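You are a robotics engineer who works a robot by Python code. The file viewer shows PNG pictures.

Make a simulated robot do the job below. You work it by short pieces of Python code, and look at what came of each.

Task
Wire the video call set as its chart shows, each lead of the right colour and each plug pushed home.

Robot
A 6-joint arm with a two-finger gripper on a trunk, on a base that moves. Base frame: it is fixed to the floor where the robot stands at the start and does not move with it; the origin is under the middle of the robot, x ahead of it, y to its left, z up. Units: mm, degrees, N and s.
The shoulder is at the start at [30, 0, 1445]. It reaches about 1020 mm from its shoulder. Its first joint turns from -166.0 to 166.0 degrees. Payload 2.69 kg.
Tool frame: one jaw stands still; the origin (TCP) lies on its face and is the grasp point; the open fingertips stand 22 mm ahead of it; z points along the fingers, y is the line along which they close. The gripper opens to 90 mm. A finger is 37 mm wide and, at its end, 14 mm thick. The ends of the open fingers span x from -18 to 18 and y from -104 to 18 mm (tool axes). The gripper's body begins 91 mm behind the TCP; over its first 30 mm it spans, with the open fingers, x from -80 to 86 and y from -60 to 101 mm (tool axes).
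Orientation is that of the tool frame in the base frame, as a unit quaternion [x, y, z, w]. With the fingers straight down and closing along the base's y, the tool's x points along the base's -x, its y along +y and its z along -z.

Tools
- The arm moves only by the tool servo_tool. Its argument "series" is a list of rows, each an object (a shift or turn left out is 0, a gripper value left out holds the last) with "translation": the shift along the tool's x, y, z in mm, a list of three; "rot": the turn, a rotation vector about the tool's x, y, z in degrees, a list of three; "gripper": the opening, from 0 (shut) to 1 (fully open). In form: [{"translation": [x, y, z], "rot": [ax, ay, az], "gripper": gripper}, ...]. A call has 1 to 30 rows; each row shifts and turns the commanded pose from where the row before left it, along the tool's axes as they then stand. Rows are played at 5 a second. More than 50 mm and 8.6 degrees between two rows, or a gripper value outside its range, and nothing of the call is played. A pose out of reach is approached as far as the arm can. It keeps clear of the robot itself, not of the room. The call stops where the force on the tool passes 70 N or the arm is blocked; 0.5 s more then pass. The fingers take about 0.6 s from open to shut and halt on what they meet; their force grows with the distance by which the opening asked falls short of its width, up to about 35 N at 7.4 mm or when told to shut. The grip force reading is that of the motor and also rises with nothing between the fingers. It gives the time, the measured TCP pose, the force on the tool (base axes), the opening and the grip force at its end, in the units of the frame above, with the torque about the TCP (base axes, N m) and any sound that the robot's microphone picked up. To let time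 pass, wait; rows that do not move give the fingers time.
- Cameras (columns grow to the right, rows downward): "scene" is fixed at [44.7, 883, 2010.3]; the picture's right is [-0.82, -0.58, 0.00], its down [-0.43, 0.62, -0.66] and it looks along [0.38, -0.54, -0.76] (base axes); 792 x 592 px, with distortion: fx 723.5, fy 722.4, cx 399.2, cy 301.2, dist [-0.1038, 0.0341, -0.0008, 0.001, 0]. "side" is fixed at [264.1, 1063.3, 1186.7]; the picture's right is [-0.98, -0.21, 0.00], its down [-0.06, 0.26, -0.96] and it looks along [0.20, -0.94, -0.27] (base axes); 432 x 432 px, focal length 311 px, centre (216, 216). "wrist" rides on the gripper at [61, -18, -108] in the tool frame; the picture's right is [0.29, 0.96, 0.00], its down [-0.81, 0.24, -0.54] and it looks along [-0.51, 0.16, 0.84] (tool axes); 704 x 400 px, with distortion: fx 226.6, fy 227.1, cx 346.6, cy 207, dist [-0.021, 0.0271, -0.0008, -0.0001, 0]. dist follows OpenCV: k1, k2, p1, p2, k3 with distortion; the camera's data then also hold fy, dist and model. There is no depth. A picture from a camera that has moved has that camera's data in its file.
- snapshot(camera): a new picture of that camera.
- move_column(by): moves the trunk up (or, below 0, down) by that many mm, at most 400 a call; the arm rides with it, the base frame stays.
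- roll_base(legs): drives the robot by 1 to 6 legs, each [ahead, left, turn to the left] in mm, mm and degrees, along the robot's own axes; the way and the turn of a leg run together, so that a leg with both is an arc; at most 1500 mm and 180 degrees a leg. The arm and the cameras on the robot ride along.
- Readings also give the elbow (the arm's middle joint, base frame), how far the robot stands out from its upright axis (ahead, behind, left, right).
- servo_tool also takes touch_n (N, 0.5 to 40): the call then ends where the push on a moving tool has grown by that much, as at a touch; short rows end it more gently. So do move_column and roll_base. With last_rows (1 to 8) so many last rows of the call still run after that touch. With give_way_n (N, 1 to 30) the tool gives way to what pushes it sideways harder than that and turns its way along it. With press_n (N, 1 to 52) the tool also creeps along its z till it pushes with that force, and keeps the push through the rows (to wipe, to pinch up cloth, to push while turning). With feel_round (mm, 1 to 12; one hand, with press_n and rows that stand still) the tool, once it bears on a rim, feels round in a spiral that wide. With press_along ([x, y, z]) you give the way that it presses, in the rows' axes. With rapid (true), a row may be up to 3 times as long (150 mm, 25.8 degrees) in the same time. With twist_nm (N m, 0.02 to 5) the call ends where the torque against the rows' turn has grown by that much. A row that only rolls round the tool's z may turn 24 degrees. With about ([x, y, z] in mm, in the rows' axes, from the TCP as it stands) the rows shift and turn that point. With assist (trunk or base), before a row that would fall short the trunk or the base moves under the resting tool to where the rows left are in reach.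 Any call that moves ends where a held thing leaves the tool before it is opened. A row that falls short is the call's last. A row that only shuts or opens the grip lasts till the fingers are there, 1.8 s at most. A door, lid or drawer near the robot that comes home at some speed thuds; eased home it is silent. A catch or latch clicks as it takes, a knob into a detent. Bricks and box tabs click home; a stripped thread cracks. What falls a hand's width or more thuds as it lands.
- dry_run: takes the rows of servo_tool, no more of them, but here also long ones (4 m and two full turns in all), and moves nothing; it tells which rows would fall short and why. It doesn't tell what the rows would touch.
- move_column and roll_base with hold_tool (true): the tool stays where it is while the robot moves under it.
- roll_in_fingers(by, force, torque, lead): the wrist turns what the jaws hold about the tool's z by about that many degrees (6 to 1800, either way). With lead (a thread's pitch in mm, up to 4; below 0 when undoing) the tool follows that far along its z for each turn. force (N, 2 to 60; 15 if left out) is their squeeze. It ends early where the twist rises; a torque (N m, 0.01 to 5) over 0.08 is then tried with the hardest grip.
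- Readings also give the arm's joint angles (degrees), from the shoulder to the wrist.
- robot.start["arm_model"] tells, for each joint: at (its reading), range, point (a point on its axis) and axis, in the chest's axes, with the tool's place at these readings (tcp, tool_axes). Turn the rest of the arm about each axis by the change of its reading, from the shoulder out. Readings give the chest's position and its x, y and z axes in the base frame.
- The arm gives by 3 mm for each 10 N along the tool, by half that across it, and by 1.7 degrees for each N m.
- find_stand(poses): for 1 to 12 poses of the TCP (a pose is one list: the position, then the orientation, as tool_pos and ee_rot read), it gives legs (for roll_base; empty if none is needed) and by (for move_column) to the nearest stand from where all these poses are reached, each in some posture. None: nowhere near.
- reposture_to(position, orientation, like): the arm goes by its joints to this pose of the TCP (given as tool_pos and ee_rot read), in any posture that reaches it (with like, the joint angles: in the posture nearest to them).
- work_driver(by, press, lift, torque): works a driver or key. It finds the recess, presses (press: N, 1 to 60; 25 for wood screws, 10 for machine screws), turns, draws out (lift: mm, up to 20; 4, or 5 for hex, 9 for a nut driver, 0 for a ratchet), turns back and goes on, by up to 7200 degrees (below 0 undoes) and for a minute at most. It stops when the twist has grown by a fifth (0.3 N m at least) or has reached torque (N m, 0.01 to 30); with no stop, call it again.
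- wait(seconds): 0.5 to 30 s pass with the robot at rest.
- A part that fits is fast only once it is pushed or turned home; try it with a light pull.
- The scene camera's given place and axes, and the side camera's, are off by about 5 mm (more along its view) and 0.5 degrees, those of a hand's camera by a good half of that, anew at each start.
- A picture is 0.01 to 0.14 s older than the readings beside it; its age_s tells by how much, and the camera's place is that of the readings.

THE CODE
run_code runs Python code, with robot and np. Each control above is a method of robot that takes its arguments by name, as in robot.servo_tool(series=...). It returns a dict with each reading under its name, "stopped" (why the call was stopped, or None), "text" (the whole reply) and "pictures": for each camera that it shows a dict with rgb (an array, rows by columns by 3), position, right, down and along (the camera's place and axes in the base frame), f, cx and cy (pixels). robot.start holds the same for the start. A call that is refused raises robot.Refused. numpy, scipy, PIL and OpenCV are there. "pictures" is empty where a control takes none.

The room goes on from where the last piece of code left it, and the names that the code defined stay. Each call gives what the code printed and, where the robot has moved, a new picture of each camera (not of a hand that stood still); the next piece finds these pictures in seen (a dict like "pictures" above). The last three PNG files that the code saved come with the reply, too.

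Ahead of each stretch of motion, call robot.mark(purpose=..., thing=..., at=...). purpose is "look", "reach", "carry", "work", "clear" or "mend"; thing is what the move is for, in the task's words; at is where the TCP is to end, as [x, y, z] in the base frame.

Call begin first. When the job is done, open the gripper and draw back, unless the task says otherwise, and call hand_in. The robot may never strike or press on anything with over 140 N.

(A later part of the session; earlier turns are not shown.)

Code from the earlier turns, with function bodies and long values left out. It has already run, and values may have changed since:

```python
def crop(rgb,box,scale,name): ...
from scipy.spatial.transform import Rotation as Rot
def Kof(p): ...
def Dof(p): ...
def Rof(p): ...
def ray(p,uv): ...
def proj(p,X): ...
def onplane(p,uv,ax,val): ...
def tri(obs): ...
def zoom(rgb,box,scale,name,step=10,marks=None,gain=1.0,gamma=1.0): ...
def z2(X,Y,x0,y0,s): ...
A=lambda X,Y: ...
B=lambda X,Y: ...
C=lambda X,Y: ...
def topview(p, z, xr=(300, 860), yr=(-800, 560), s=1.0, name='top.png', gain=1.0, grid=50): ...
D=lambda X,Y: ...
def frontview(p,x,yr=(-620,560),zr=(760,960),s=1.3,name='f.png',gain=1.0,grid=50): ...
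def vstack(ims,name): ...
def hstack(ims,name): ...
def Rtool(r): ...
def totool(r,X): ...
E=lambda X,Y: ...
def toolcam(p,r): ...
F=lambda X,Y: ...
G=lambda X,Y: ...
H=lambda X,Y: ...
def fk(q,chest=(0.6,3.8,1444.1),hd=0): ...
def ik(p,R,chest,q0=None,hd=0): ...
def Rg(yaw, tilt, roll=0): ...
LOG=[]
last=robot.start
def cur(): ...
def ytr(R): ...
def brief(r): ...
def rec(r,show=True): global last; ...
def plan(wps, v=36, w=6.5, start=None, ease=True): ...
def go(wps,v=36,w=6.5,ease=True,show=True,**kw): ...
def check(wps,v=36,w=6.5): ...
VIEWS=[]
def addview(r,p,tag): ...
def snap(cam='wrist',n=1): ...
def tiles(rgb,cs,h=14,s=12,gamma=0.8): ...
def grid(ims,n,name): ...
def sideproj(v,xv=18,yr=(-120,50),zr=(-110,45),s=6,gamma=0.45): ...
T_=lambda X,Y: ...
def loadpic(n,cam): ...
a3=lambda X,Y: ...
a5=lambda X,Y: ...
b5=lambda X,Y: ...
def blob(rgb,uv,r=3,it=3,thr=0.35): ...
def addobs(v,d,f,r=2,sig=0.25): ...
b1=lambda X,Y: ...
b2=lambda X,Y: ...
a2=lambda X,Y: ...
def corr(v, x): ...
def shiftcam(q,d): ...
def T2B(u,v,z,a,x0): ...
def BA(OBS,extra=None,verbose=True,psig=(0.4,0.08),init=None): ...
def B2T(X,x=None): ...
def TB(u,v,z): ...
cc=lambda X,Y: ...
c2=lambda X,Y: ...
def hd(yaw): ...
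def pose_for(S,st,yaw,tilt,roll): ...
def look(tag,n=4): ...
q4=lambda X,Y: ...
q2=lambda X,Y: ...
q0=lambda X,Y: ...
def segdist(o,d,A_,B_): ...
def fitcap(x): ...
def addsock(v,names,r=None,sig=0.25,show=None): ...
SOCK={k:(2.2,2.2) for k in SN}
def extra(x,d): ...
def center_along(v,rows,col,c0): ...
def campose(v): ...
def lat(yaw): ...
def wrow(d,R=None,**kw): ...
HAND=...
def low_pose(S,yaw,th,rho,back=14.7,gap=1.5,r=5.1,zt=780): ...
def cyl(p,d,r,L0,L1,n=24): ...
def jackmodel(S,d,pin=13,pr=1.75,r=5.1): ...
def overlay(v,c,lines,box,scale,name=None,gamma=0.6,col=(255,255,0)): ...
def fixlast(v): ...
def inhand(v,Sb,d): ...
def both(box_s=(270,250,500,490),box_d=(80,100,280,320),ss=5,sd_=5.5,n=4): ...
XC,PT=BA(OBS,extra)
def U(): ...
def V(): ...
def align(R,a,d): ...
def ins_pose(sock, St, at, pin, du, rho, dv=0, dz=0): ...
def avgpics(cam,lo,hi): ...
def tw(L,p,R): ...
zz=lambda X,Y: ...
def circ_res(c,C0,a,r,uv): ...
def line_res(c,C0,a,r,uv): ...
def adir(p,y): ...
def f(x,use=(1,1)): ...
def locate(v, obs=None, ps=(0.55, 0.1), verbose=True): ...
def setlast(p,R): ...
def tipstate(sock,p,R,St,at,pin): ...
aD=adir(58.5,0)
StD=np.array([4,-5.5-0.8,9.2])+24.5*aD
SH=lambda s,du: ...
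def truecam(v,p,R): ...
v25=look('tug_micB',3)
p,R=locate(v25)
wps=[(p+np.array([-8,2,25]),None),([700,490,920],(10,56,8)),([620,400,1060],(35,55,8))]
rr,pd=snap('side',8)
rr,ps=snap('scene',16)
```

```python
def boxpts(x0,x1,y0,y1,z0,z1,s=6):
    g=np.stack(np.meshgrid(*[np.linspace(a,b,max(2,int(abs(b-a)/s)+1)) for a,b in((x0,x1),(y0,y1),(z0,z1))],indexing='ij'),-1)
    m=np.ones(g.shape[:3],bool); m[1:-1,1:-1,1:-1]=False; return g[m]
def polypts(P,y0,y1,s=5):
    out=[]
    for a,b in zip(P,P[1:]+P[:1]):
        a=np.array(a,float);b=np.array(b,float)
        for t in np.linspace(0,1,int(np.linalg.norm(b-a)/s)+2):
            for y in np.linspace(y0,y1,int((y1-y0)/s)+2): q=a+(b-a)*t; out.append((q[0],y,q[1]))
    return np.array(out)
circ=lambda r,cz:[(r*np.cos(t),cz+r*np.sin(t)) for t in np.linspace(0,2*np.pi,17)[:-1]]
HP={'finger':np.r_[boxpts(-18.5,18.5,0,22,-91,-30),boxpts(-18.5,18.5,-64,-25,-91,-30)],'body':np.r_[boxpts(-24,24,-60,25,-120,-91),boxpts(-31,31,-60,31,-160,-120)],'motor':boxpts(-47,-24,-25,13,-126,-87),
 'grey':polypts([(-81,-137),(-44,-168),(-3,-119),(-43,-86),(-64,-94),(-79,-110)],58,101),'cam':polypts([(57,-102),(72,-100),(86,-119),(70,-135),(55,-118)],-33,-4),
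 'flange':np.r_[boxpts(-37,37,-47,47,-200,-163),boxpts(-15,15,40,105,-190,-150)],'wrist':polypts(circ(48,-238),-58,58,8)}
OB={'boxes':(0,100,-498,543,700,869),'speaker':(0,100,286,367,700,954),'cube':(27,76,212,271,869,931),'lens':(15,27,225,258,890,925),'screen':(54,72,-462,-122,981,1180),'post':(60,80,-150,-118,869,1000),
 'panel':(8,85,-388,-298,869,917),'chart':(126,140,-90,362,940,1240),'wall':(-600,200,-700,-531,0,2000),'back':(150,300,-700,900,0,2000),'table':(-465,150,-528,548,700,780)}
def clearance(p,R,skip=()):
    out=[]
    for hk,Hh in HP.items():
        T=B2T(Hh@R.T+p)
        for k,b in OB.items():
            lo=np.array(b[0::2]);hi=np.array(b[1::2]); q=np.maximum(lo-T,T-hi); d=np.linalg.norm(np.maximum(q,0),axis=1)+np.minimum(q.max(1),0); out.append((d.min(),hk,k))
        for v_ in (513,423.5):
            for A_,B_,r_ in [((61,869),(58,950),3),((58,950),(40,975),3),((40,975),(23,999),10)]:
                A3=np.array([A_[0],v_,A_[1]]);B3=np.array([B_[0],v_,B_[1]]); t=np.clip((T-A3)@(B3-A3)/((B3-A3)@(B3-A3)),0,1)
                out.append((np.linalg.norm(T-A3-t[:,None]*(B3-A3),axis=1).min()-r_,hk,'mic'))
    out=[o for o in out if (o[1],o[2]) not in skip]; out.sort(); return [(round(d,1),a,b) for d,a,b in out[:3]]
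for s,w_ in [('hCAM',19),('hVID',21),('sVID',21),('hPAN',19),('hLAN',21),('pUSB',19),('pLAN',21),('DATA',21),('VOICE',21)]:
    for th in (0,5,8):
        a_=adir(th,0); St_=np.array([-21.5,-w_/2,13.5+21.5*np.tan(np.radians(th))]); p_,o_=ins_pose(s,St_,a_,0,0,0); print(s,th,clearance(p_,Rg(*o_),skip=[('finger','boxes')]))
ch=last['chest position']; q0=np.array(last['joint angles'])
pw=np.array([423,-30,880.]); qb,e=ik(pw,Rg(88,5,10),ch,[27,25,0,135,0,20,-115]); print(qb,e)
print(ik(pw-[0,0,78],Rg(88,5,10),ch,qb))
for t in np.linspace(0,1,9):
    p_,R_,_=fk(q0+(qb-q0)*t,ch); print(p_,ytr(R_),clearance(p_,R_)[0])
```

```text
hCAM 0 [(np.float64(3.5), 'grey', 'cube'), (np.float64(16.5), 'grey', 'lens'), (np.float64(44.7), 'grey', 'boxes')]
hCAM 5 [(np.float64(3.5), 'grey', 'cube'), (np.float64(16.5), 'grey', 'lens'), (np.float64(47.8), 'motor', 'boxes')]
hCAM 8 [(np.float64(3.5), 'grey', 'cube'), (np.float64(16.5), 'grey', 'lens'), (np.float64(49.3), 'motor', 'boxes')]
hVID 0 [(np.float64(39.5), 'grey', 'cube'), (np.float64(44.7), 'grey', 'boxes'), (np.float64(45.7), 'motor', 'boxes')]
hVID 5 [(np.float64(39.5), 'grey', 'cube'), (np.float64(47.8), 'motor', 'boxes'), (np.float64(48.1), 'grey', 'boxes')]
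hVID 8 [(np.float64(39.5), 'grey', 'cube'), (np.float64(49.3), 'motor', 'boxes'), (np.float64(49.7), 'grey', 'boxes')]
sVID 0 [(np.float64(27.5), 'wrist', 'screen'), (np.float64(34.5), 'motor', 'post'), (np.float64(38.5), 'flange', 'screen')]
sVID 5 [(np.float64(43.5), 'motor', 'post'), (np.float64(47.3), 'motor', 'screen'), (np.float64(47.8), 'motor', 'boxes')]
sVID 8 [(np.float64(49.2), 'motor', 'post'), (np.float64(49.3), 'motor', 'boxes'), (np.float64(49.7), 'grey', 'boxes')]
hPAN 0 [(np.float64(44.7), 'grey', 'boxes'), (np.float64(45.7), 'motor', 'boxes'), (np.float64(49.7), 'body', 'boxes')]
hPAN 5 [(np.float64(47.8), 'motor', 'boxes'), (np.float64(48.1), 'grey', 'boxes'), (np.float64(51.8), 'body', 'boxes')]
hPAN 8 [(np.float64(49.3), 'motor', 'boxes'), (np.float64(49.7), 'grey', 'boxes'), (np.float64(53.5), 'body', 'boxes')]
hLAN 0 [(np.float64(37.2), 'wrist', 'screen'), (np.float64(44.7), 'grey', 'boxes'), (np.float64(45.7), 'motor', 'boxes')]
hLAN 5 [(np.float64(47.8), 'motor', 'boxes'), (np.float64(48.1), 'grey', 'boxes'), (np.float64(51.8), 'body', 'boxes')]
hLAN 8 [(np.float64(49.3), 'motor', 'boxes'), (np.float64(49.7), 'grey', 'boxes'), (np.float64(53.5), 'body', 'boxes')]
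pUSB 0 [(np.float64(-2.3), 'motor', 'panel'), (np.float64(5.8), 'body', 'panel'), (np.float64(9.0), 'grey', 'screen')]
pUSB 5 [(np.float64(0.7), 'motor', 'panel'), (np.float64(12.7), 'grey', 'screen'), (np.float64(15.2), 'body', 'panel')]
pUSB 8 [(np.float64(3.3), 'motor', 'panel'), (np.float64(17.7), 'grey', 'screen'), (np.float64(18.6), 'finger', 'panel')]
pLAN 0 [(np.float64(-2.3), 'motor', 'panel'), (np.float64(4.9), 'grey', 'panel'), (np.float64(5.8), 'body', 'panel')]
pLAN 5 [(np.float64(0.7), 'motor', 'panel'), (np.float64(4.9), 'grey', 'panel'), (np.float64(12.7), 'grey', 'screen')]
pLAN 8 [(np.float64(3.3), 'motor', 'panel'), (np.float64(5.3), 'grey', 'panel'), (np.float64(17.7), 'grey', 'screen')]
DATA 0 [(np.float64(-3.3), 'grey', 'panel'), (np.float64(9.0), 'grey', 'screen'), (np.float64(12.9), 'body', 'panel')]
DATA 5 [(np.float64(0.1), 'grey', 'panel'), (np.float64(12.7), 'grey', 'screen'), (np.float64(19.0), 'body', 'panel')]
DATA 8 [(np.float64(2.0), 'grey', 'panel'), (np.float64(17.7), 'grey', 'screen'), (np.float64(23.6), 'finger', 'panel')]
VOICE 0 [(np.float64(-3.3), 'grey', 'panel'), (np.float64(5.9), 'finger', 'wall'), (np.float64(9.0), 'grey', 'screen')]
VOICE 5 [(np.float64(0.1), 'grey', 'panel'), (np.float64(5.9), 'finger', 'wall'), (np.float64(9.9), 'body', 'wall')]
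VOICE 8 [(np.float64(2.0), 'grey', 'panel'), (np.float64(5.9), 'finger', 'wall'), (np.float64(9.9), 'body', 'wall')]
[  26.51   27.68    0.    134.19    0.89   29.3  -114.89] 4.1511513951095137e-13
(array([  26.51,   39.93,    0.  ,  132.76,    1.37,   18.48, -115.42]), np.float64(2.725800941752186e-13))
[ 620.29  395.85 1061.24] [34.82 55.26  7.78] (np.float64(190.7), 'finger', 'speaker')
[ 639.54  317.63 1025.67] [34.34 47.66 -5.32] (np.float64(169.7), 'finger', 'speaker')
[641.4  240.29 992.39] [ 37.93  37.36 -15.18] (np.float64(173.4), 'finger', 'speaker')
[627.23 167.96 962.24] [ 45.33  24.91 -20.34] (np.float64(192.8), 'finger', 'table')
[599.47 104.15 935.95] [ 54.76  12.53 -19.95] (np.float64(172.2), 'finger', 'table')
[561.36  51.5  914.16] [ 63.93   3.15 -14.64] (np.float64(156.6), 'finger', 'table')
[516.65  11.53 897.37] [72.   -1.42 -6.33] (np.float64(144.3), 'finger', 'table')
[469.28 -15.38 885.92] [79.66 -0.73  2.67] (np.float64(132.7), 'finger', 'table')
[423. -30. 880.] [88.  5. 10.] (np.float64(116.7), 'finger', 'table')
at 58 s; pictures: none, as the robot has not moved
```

```python
import inspect
print(cur())
rr,pic=snap('scene',4); pic['tag']='scene'
from PIL import Image
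Image.fromarray(np.clip(pic['rgb'],0,255).astype('uint8')).resize((1584,1184),Image.LANCZOS).save('sc.png')
```

```text
(array([ 620.8,  400.5, 1059.8]), array([[-0.53, -0.57,  0.63],
       [-0.24,  0.81,  0.53],
       [-0.81,  0.14, -0.57]]))
at 58 s; pictures: sc.png
```

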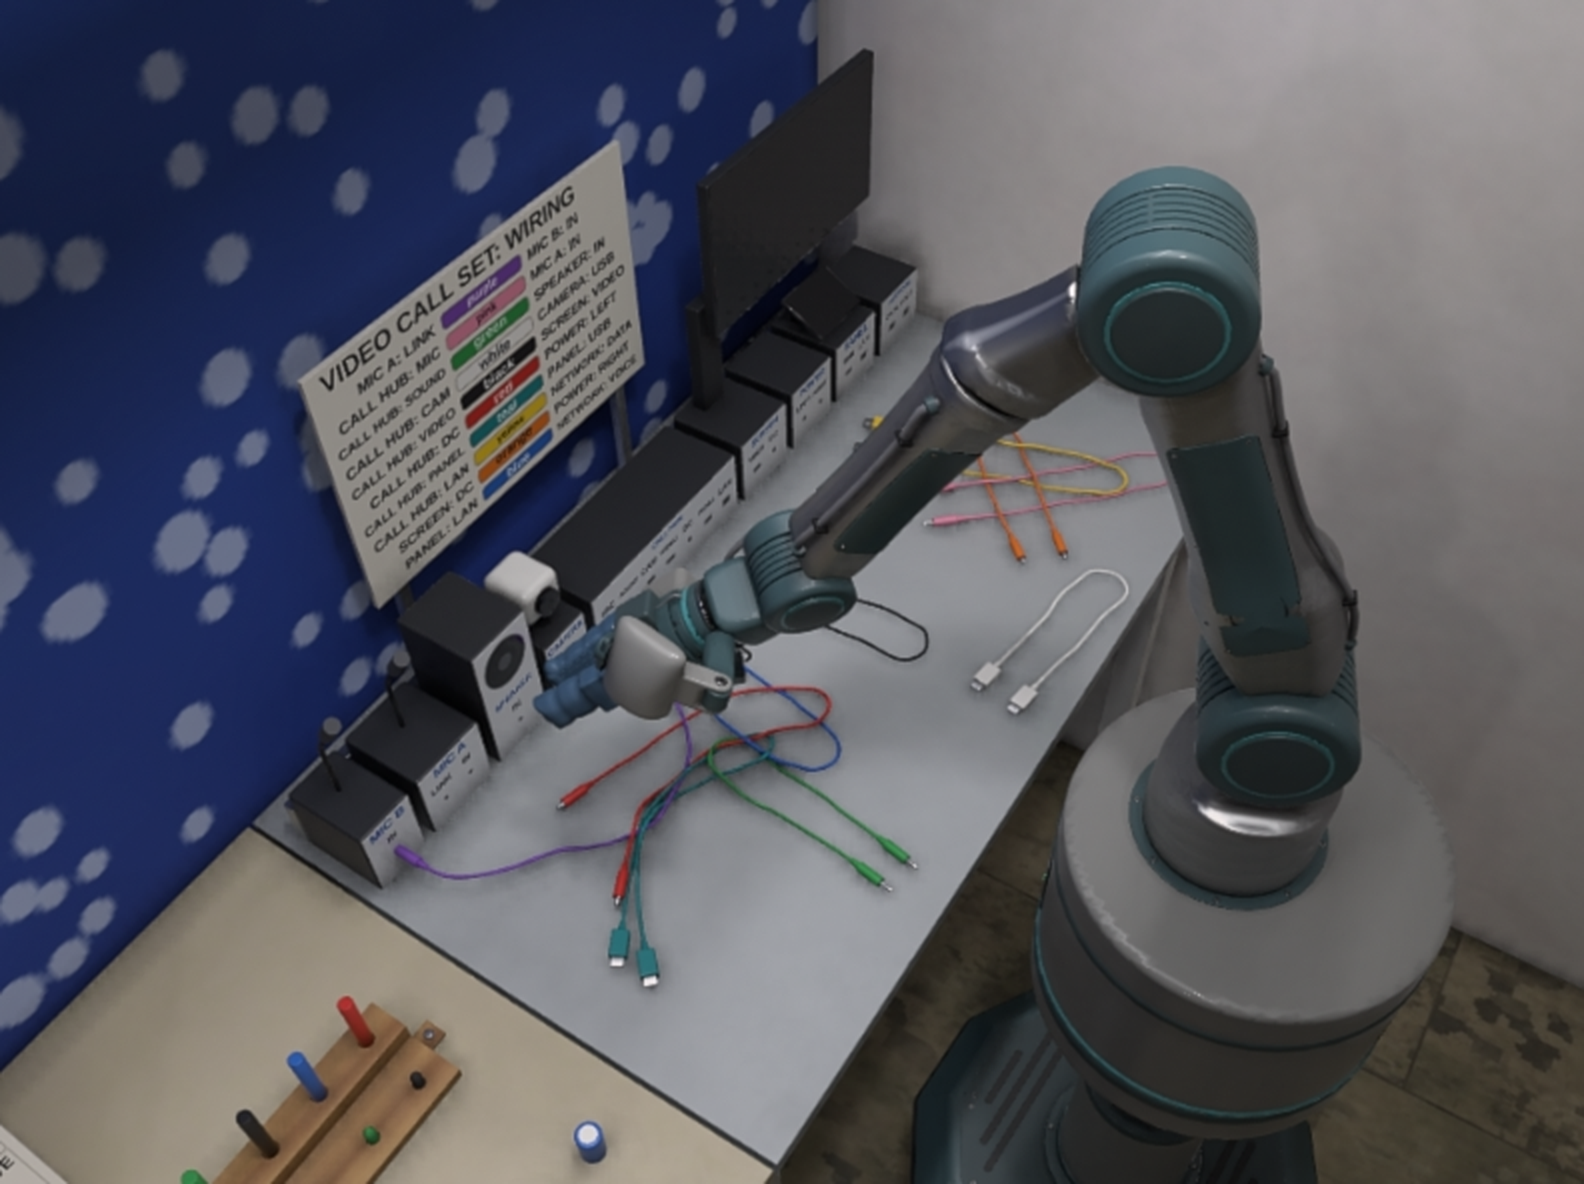

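```python
import time
print(HAND); print(OB); print(SOCK); print({k:(v.min(0),v.max(0)) for k,v in HP.items()})
```

```text
{'F+': (18.5, 0, 22), 'F-': (-18.5, 0, 22), 'cam1': (86, -18, -119), 'cam1b': (83, -30, -119), 'cam2': (72, -30, -101), 'cam2b': (72, -6, -101), 'body': (24, -60, -91), 'body2': (24, -60, -125), 'wrist': (45, -50, -238), 'grey': (-3, 90, -118)}
{'boxes': (0, 100, -498, 543, 700, 869), 'speaker': (0, 100, 286, 367, 700, 954), 'cube': (27, 76, 212, 271, 869, 931), 'lens': (15, 27, 225, 258, 890, 925), 'screen': (54, 72, -462, -122, 981, 1180), 'post': (60, 80, -150, -118, 869, 1000), 'panel': (8, 85, -388, -298, 869, 917), 'chart': (126, 140, -90, 362, 940, 1240), 'wall': (-600, 200, -700, -531, 0, 2000), 'back': (150, 300, -700, 900, 0, 2000), 'table': (-465, 150, -528, 548, 700, 780)}
{'micB': (2.2, 2.2), 'link': (2.2, 2.2), 'micA': (2.2, 2.2), 'spk': (2.2, 2.2), 'cam': (8, 3), 'hMIC': (2.2, 2.2), 'hSND': (2.2, 2.2), 'hCAM': (8, 3), 'hVID': (8, 3), 'hDC': (3, 3), 'hPAN': (8, 3), 'hLAN': (7, 5), 'sVID': (8, 3), 'sDC': (3, 3), 'pL': (3, 3), 'pR': (3, 3), 'pUSB': (8, 3), 'pLAN': (7, 5), 'DATA': (7, 5), 'VOICE': (7, 5)}
{'finger': (array([-18.5, -64. , -91. ]), array([ 18.5,  22. , -30. ])), 'body': (array([ -31.,  -60., -160.]), array([ 31.,  31., -91.])), 'motor': (array([ -47.,  -25., -126.]), array([-24.,  13., -87.])), 'grey': (array([ -81.,   58., -168.]), array([ -3., 101., -86.])), 'cam': (array([  55.,  -33., -135.]), array([  86.,   -4., -100.])), 'flange': (array([ -37.,  -47., -200.]), array([  37.,  105., -150.])), 'wrist': (array([ -48.,  -58., -286.]), array([  48.,   58., -190.]))}
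at 58 s; pictures: none, as the robot has not moved
```

```python
robot.mark(purpose='reach',thing='white lead plug',at=[423,-25,803])
Rw=Rg(88,5,10)
r=rec(robot.reposture_to(position=[423,-30,880],orientation=Rot.from_matrix(Rw).as_quat().tolist(),like=[26.5,27.7,0,134.2,0.9,29.3,-114.9]))
v=look('w_white1')
c=corr(v,XC)
topview(c,789,xr=(360,480),yr=(-80,40),s=7,name='a.png',grid=10)
Image.fromarray(v['rgb']).resize((1408,800),Image.BICUBIC).save('b.png')
```

```text
t 61.6 pos [422.9, -29.5, 880.6] ytr [87.92  5.03 10.  ] F [-0.1, 0.5, 1.1] T [-0.02, 0.03, -0.01] w 16.3 ff 0.1 stop None
   q [27.1, 27.6, 0.0, 134.1, 1.2, 29.5, -115.5]
at 62 s; pictures: scene, wrist, side, a.png, b.png
```

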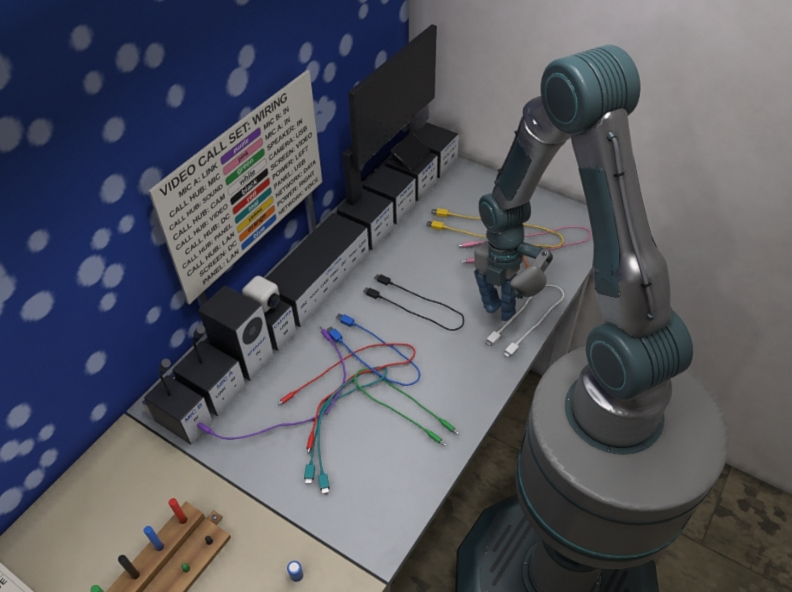

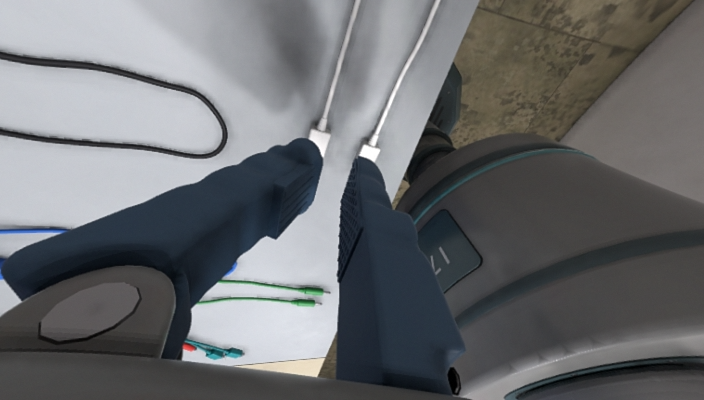

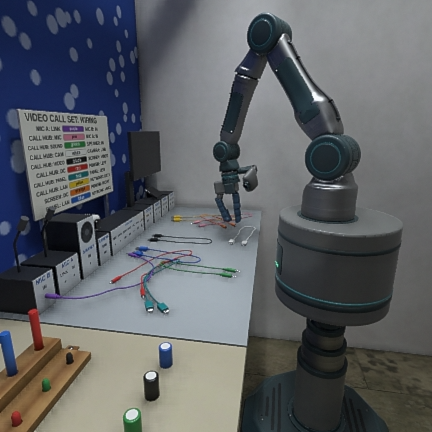

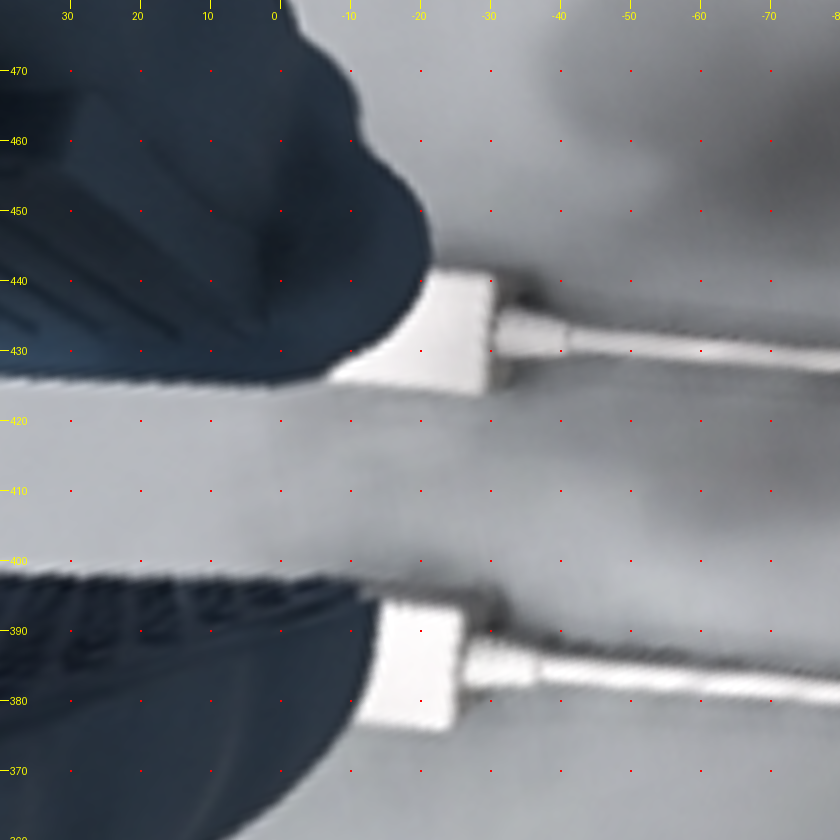

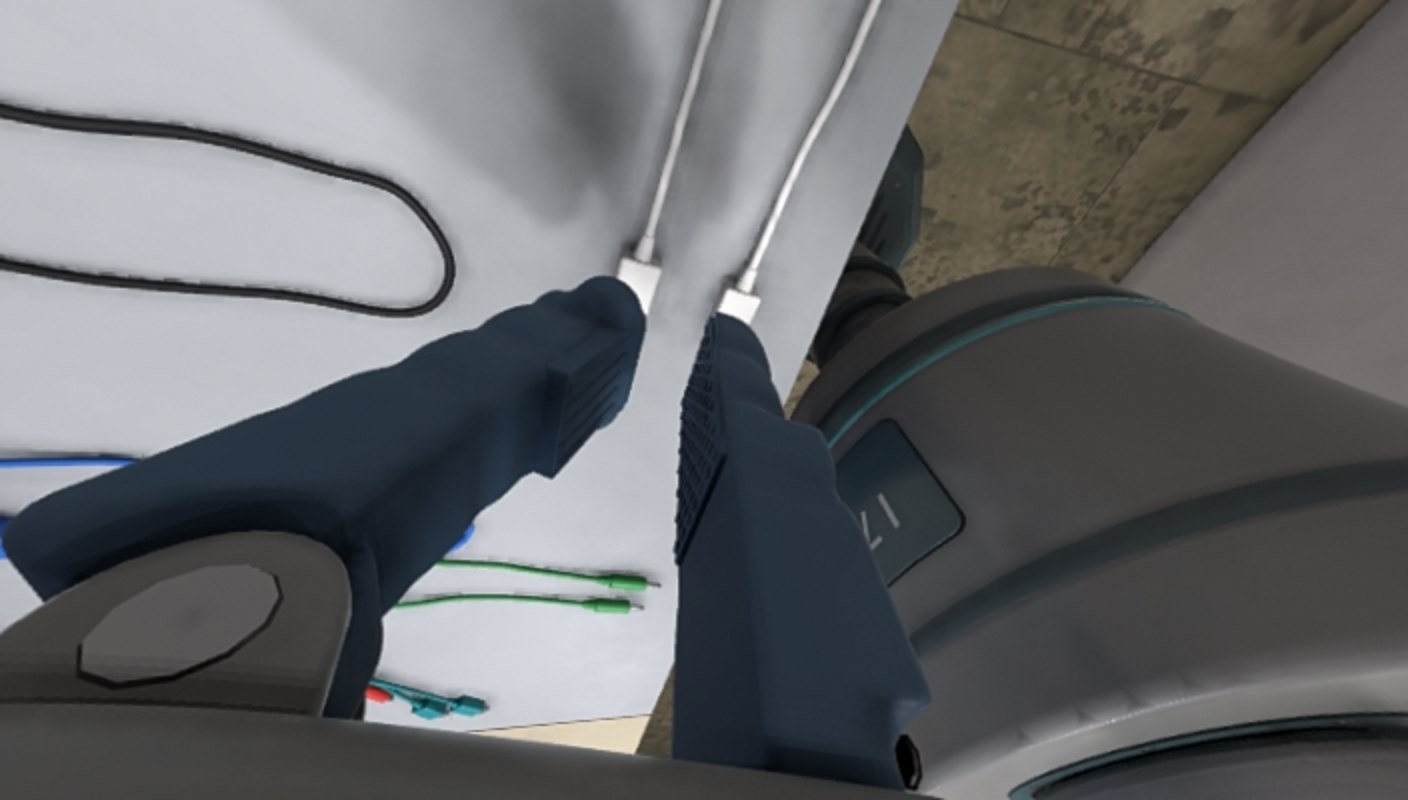

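```python
def flat_pose(rear,yaw,w,roll=12,tilt=5,gap=3.5,xr=8.5,zt=780.3):
    # rear: xy of the middle of the plug body's rear face; it is to lie at tool x = xr
    R=Rg(yaw,tilt,roll)
    F=np.r_[rear[:2],zt]-(17-xr)*hd(yaw)+(w/2+gap)*lat(yaw); F[2]=zt
    return F-R@np.array([17,0,22.]),R
print(hd(86),lat(86))
pg,Rr=flat_pose([432.5,-30.2],86,17.5); print(pg)
robot.mark(purpose='reach',thing='white lead plug',at=pg.tolist())
r=go([(pg+[0,0,17],(86,5,12),26)],v=25)
v=look('w_white1b')
c=corr(v,XC)
topview(c,789,xr=(400,460),yr=(-50,25),s=12,name='a.png',grid=10)
zoom(v['rgb'],(270,90,410,250),6.5,'b.png',gamma=0.8)
```

```text
[0.07 1.   0.  ] [-1.    0.07  0.  ]
[425.59 -23.18 803.19]
t 62.9 pos [424.7, -24.3, 818.0] ytr [86.29  5.08 11.95] F [0.5, -0.2, 0.0] T [0.02, 0.05, 0.01] w 26.3 ff 0.0 stop None
   q [25.7, 37.5, 0.0, 132.2, 0.7, 22.9, -112.0]
   > joints allow a turn about the tool's z of: [280.0, -60.0]
   rows 5 err [-0.89 -1.12 -2.19] [ 0.29  0.08 -0.05]
at 63 s; pictures: scene, wrist, side, a.png, b.png
```

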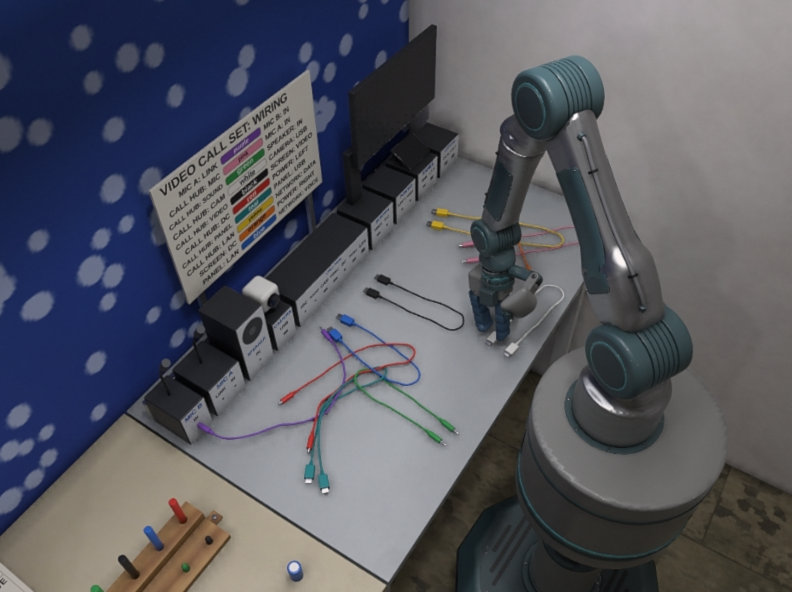

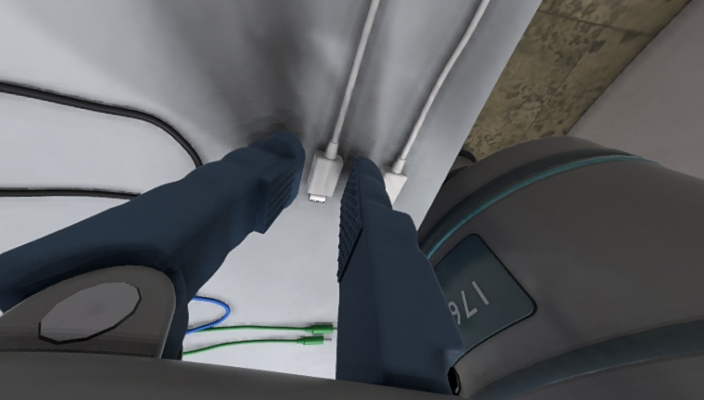

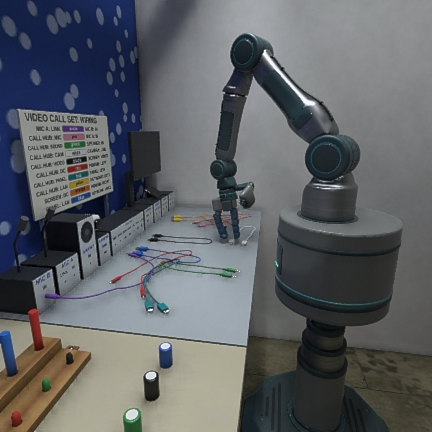

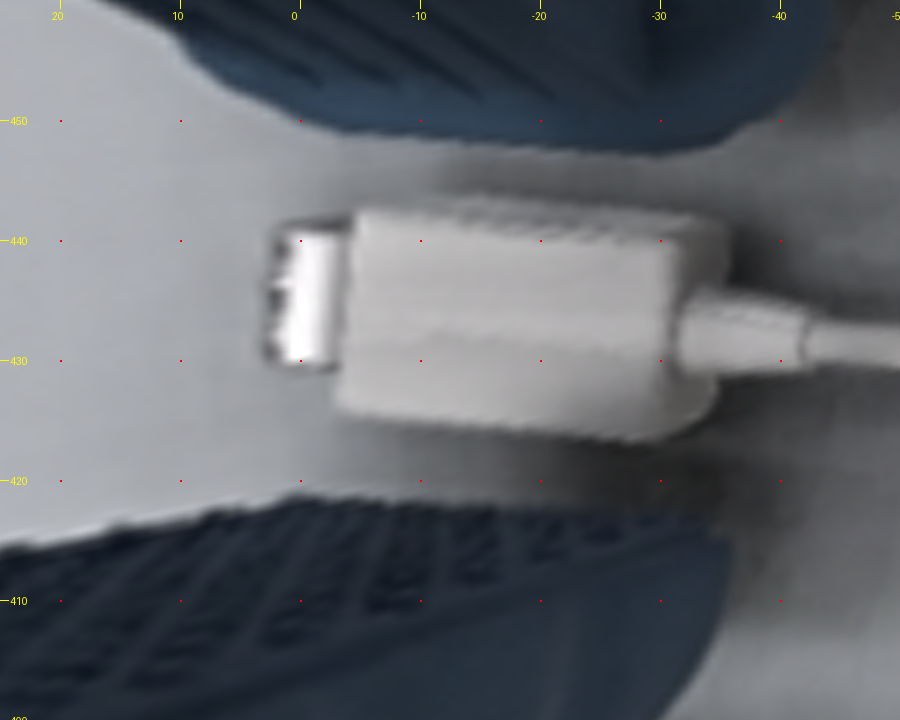

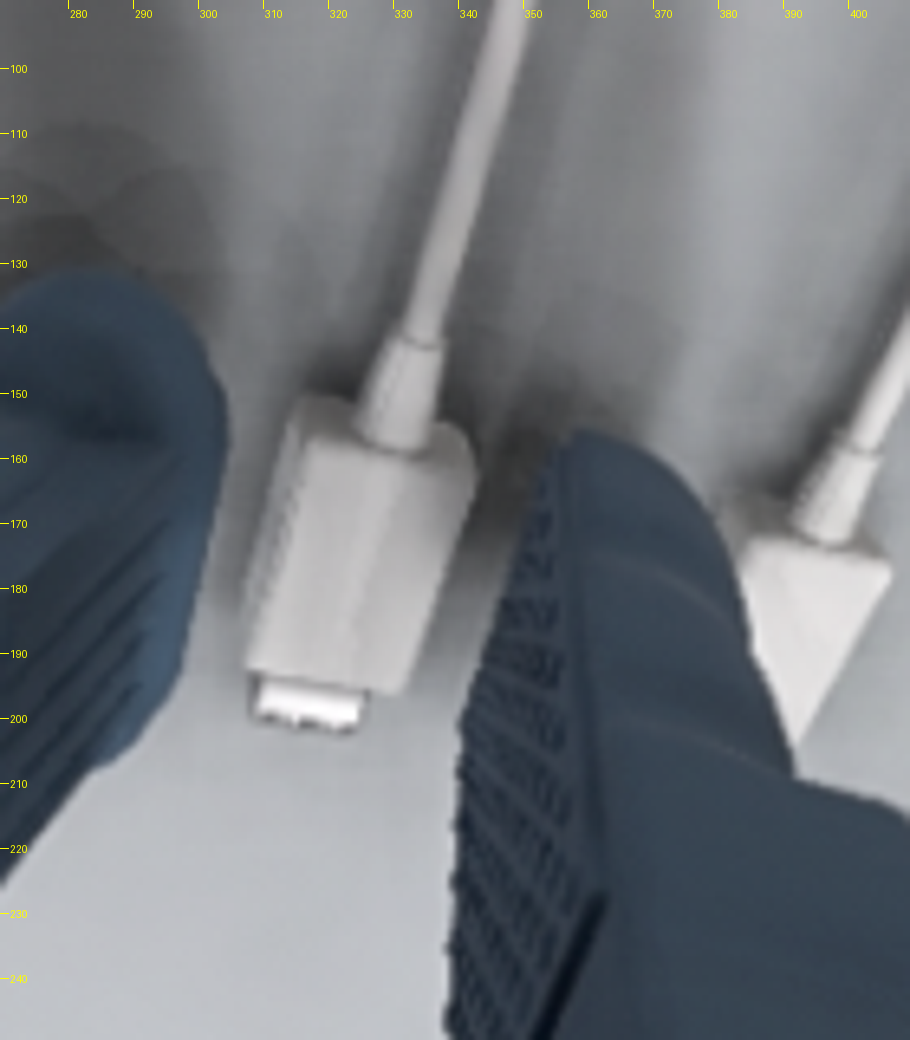

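```python
def boxlines(P,a,l,n,x0,x1,w,h):
    c=lambda x,s,t: P+x*a+s*w/2*l+t*h/2*n
    Ls=[[c(x,-1,-1),c(x,1,-1),c(x,1,1),c(x,-1,1),c(x,-1,-1)] for x in (x0,x1)]
    return Ls+[[c(x0,s,t),c(x1,s,t)] for s in(-1,1) for t in(-1,1)]
def flatmodel(P,Rp,d):
    a,l,n=Rp.T
    return boxlines(P,a,l,n,0,d['L'],d['w'],d['h'])+boxlines(P,a,l,n,d['L'],d['L']+d['ls'],d['ws'],d['hs'])+[[P,P-10*a]]
def Rplug(yaw,pitch=0,roll=0): return (Rot.from_euler('z',yaw,degrees=True)*Rot.from_euler('y',pitch,degrees=True)*Rot.from_euler('x',roll,degrees=True)).as_matrix()
USB=dict(L=28,w=17.5,h=9.5,ls=9,ws=12,hs=4.5)
v=VIEWS[-1]; v0=VIEWS[-2]; c=corr(v,XC)
P=np.array([432.3,-31.2,785.1])
i1=overlay(v,c,flatmodel(P,Rplug(85.7),USB),(295,130,355,210),12,gamma=1)
i2=overlay(v0,corr(v0,XC),flatmodel(P,Rplug(85.7),USB),(295,105,345,165),16,gamma=1)
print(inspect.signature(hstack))
im=Image.new('RGB',(i1.width+i2.width,max(i1.height,i2.height))); im.paste(i1,(0,0)); im.paste(i2,(i1.width,0)); im.save('a.png')
```

```text
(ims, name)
at 63 s; pictures: a.png
```

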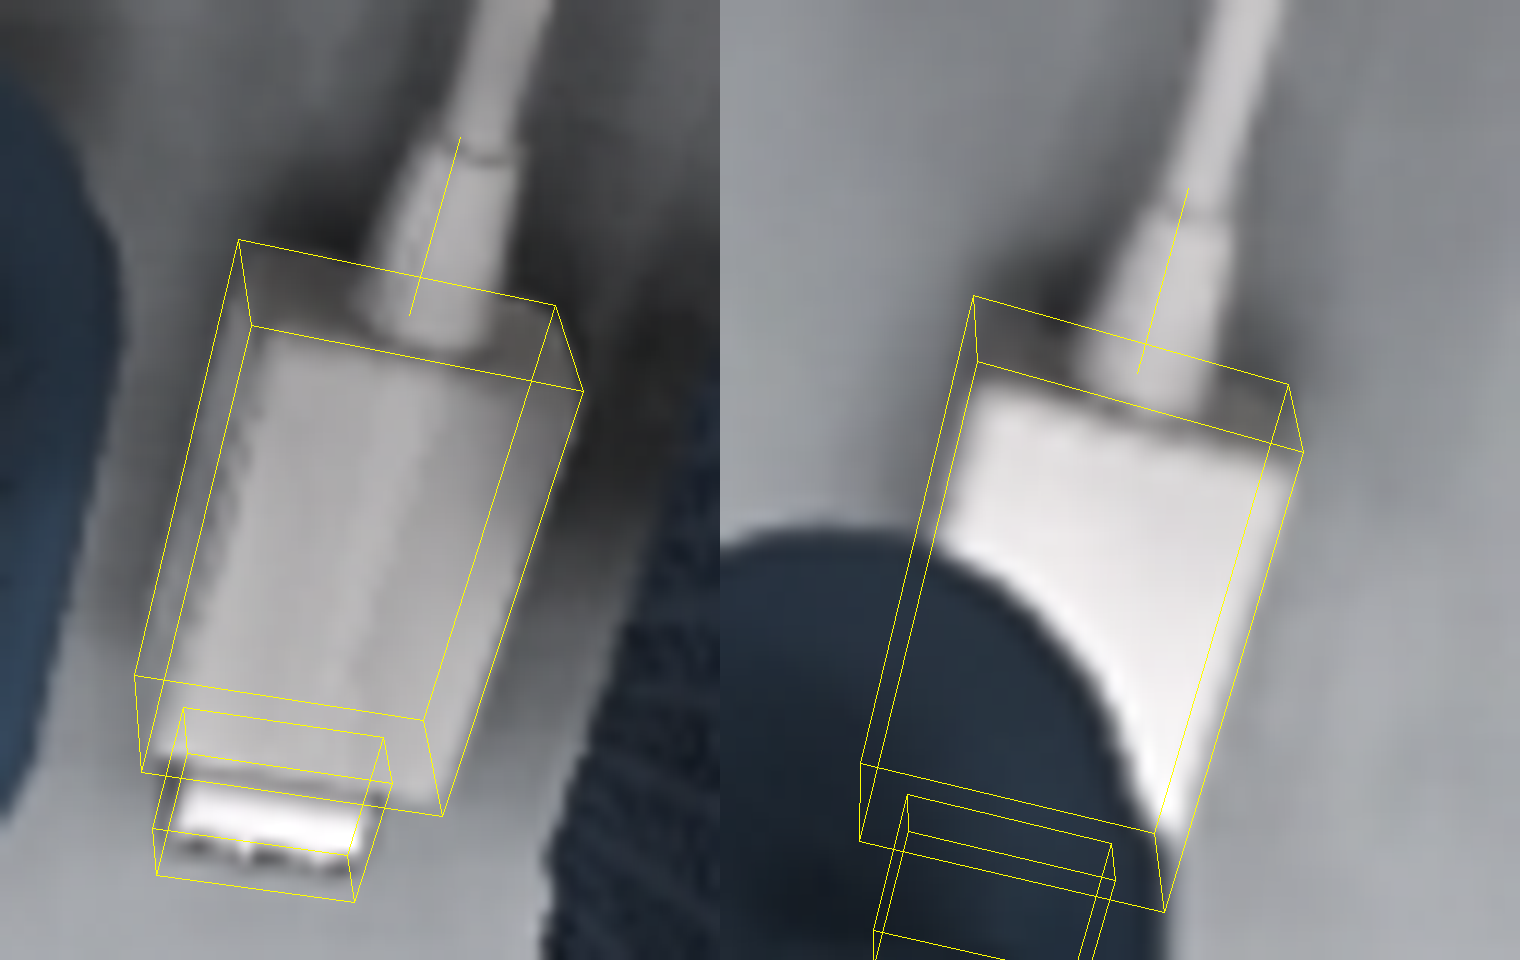

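```python
fixlast(v); print(cur()[0])
pg,Rr=flat_pose([432.3,-31.0],85.7,17.5,roll=12,gap=3.0,xr=6); print(pg)
r=go([(pg+[0,0,5],(85.7,5,12),23),(pg+[0,0,-3],None)],v=3,w=2,ease=False,touch_n=3)
v=look('w_white1c',2)
zoom(v['rgb'],(270,90,410,250),6,'b.png',gamma=0.8)
```

```text
[424.29 -24.21 818.  ]
[425.74 -26.48 803.19]
t 64.5 pos [426.1, -24.9, 810.6] ytr [85.62  5.01 11.82] F [-1.2, 0.0, -1.3] T [-0.02, 0.0, -0.01] w 22.9 ff 0.0 stop stopped in row 6: the force on the tool changed by as much as was asked; the commanded pose now lies on the row's line, as far along as the tool got
   q [26.0, 39.0, 0.0, 131.5, 0.9, 22.2, -112.0]
   > joints allow a turn about the tool's z of: [280.0, -60.0]
   > stopped in row 6: the force on the tool changed by as much as was asked; the commanded pose now lies on the row's line, as far along as the tool got
   rows 7 err [ 0.36  1.58 10.41] [-0.08  0.01 -0.18]
at 65 s; pictures: scene, wrist, side, b.png
```

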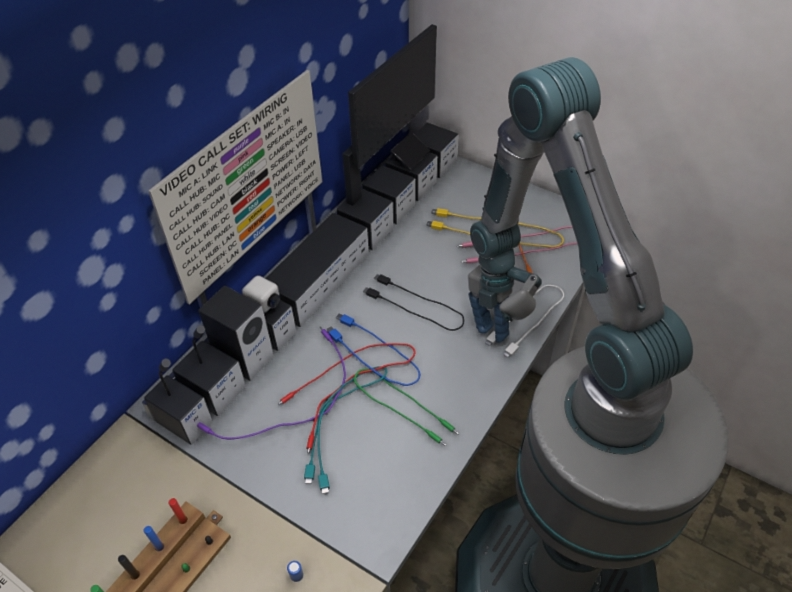

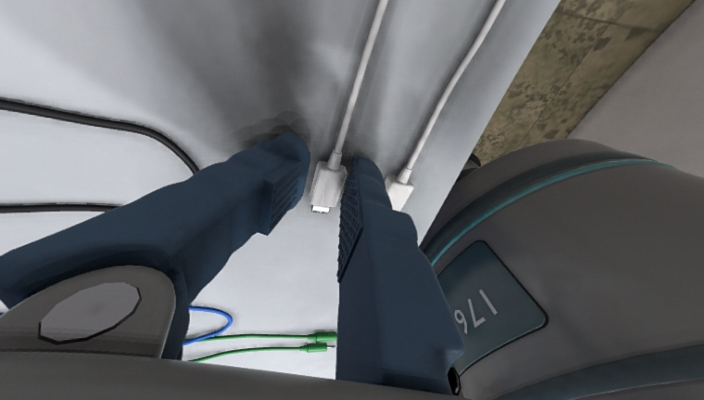

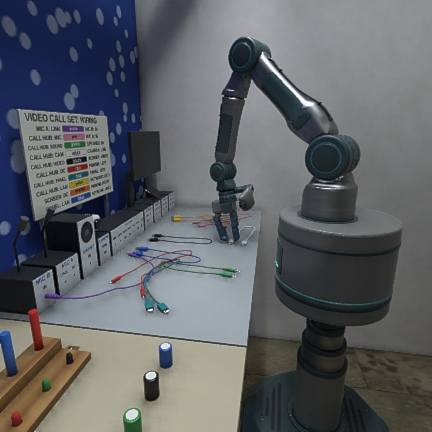

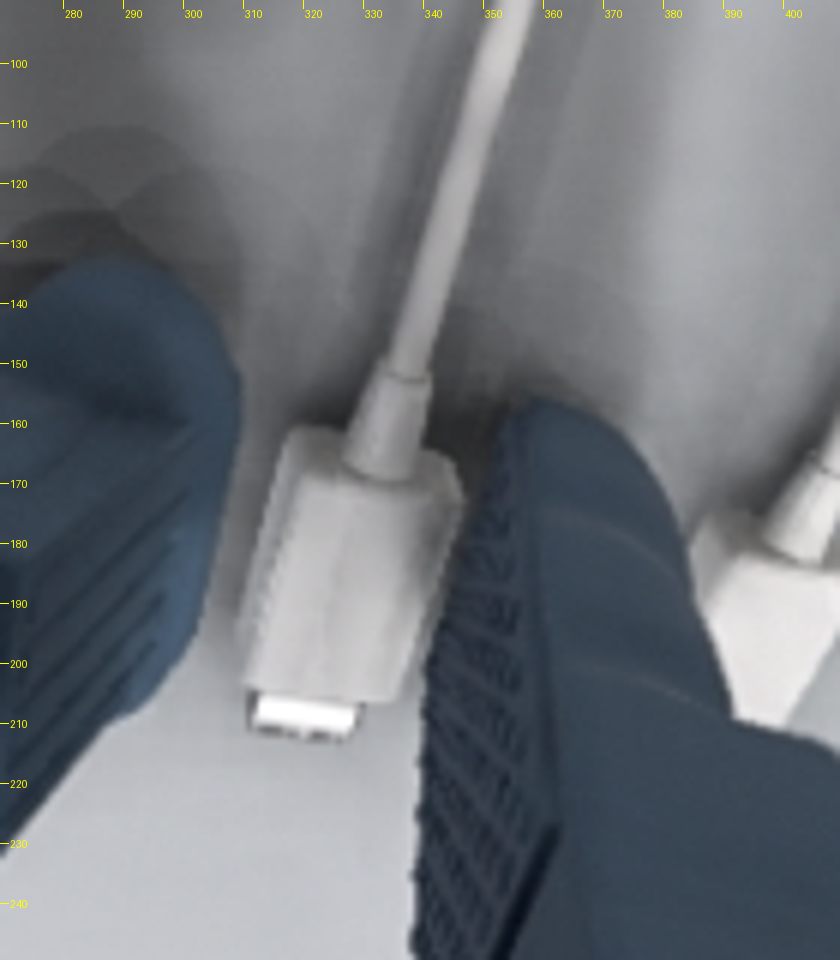

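```python
fixlast(v); p,R=cur(); print(p,ytr(R)); print(R.T@(np.array([432.3,-31,785.1])-p))
overlay(v,corr(v,XC),flatmodel(np.array([432.3,-31.2,785.1]),Rplug(85.7),USB),(295,140,360,220),11,'a.png',gamma=1)
print([snap('wrist',1)[0].get('wrist_force') for _ in range(2)])
print(LOG[-1]['text'])
```

```text
[426.16 -25.67 809.79] [85.69  4.95 11.82]
[  6.81 -11.45  22.33]
[None, None]
clock: 64.5
tool_pos: [426.1, -24.9, 810.6]
ee_rot: [-0.672, 0.732, 0.105, -0.038]
wrist_force: [-1.2, 0.0, -1.3]
wrist_torque: [-0.02, 0.0, -0.01]
width: 22.9
finger_force: 0.0
joint angles: [26.0, 39.0, 0.0, 131.5, 0.9, 22.2, -112.0]
elbow: [380.6, -6.2, 1404.9]
joints allow a turn about the tool's z of: [280.0, -60.0]
trunk travel left (down, up): [-185.0, 355.0]
robot x, y, heading: [92.4, 118.9, 0.0]
stands out: [439.0, 270.0, 270.0, 270.0]
chest position: [96.4, 118.6, 1115.0]
chest axes: [[1.0, 0.0017, -0.0026], [-0.0017, 1.0, 0.0011], [0.0026, -0.0011, 1.0]]
stopped in row 6: the force on the tool changed by as much as was asked; the commanded pose now lies on the row's line, as far along as the tool got
at 65 s; pictures: a.png
```

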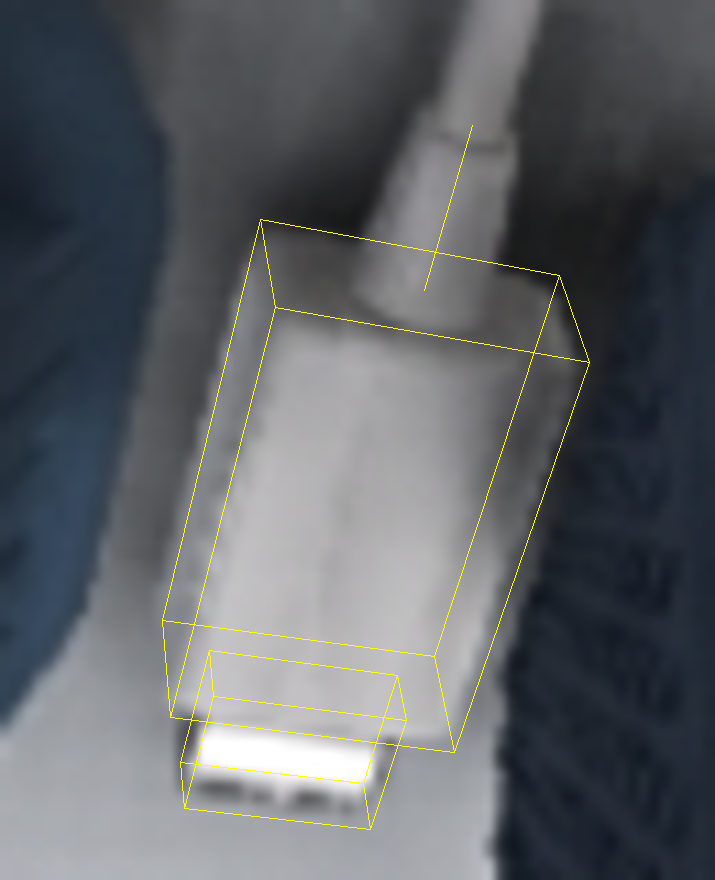

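```python
r=rec(robot.servo_tool(series=[wrow([0,0,-1.5])]*7,touch_n=4))
v=look('w_white1d',2); fixlast(v); p,R=cur(); print(p,ytr(R)); print(R.T@(np.array([432.3,-31,785.1])-p))
overlay(v,corr(v,XC),flatmodel(np.array([432.3,-31.2,785.1]),Rplug(85.7),USB),(280,125,380,225),9,'a.png',gamma=0.8)
```

```text
t 66.3 pos [426.6, -26.0, 803.2] ytr [85.61  4.93 11.74] F [-1.0, -0.4, 0.9] T [0.02, 0.0, -0.02] w 22.9 ff 0.0 stop stopped in row 7: the force on the tool changed by as much as was asked; the commanded pose now lies on the row's line, as far along as the tool got
   q [26.1, 40.0, 0.0, 131.3, 0.9, 21.2, -112.1]
   > joints allow a turn about the tool's z of: [280.0, -60.0]
   > stopped in row 7: the force on the tool changed by as much as was asked; the commanded pose now lies on the row's line, as far along as the tool got
[426.62 -25.97 803.38] [85.65  4.97 11.77]
[ 6.01 -9.64 16.21]
at 66 s; pictures: scene, wrist, side, a.png
```

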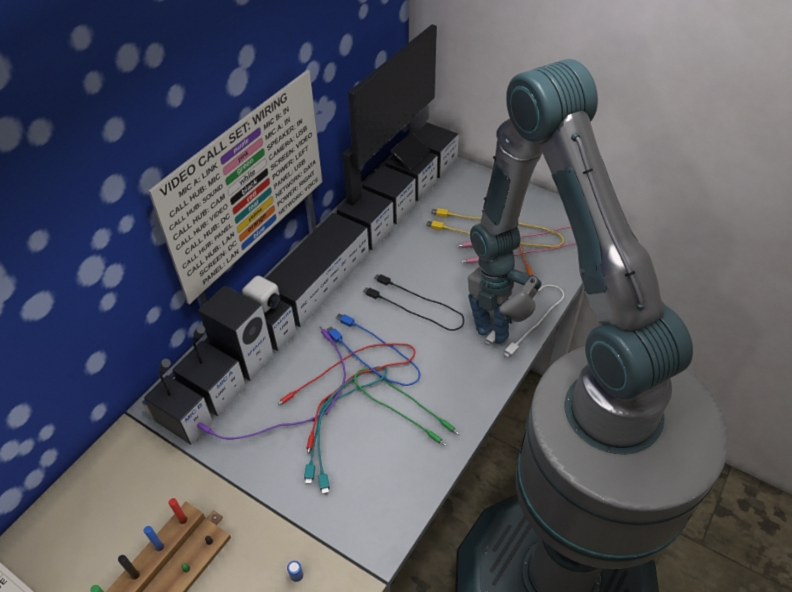

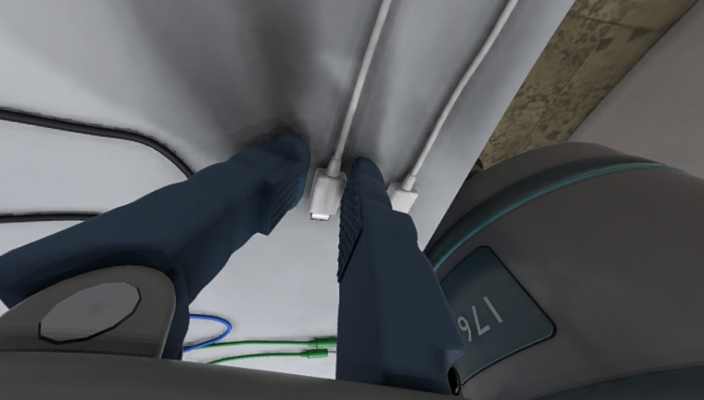

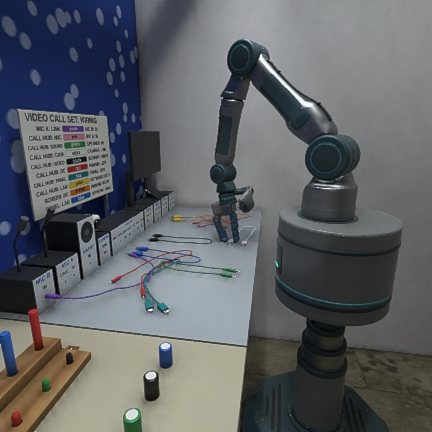

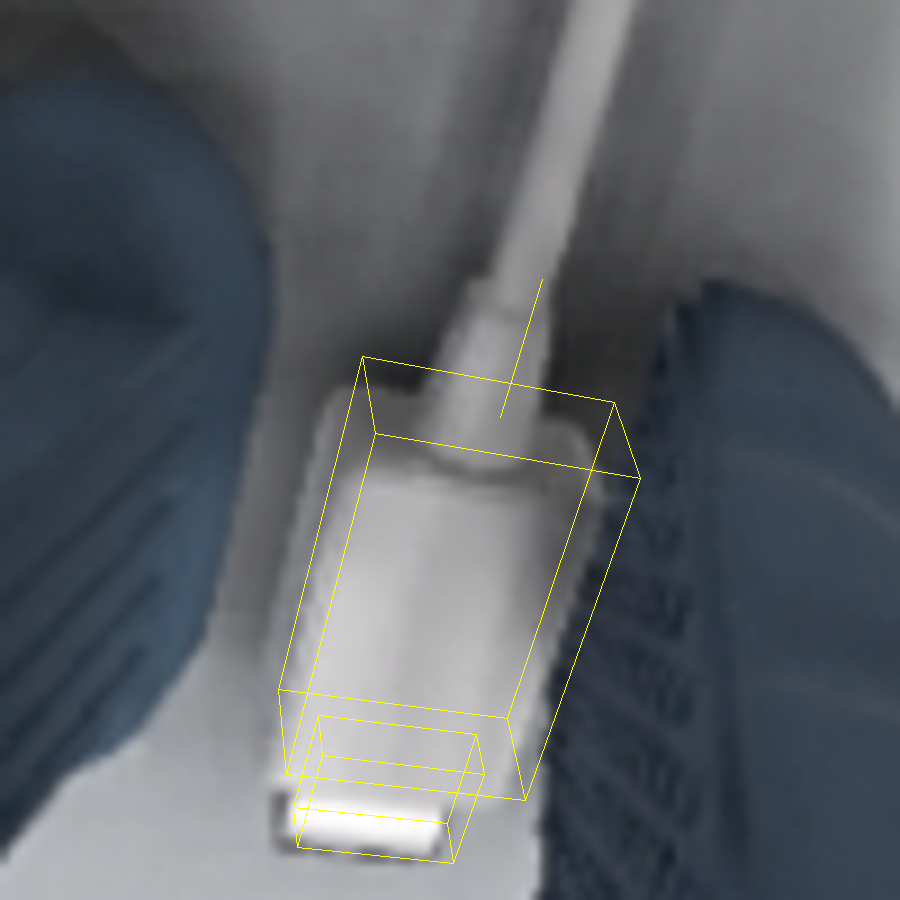

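```python
r=rec(robot.servo_tool(series=[wrow([0,0,-0.5]),{'gripper':0},{}]))
v=look('w_white1e',2); fixlast(v); p,R=cur(); print(p,ytr(R))
overlay(v,corr(v,XC),flatmodel(np.array([432.3,-31.2,785.1]),Rplug(85.7),USB),(280,125,380,225),9,'a.png',gamma=0.8)
```

```text
t 67.2 pos [426.8, -25.2, 803.3] ytr [85.47  4.9  12.22] F [-0.7, -0.3, 0.1] T [0.0, 0.0, 0.01] w 16.1 ff 34.7 stop None
   q [25.8, 40.2, 0.0, 131.2, 0.5, 21.4, -111.1]
   > mean force: [-0.36, -0.99, 1.65]
   > joints allow a turn about the tool's z of: [280.0, -60.0]
[426.45 -25.91 803.07] [85.38  4.87 12.14]
at 67 s; pictures: scene, wrist, side, a.png
```

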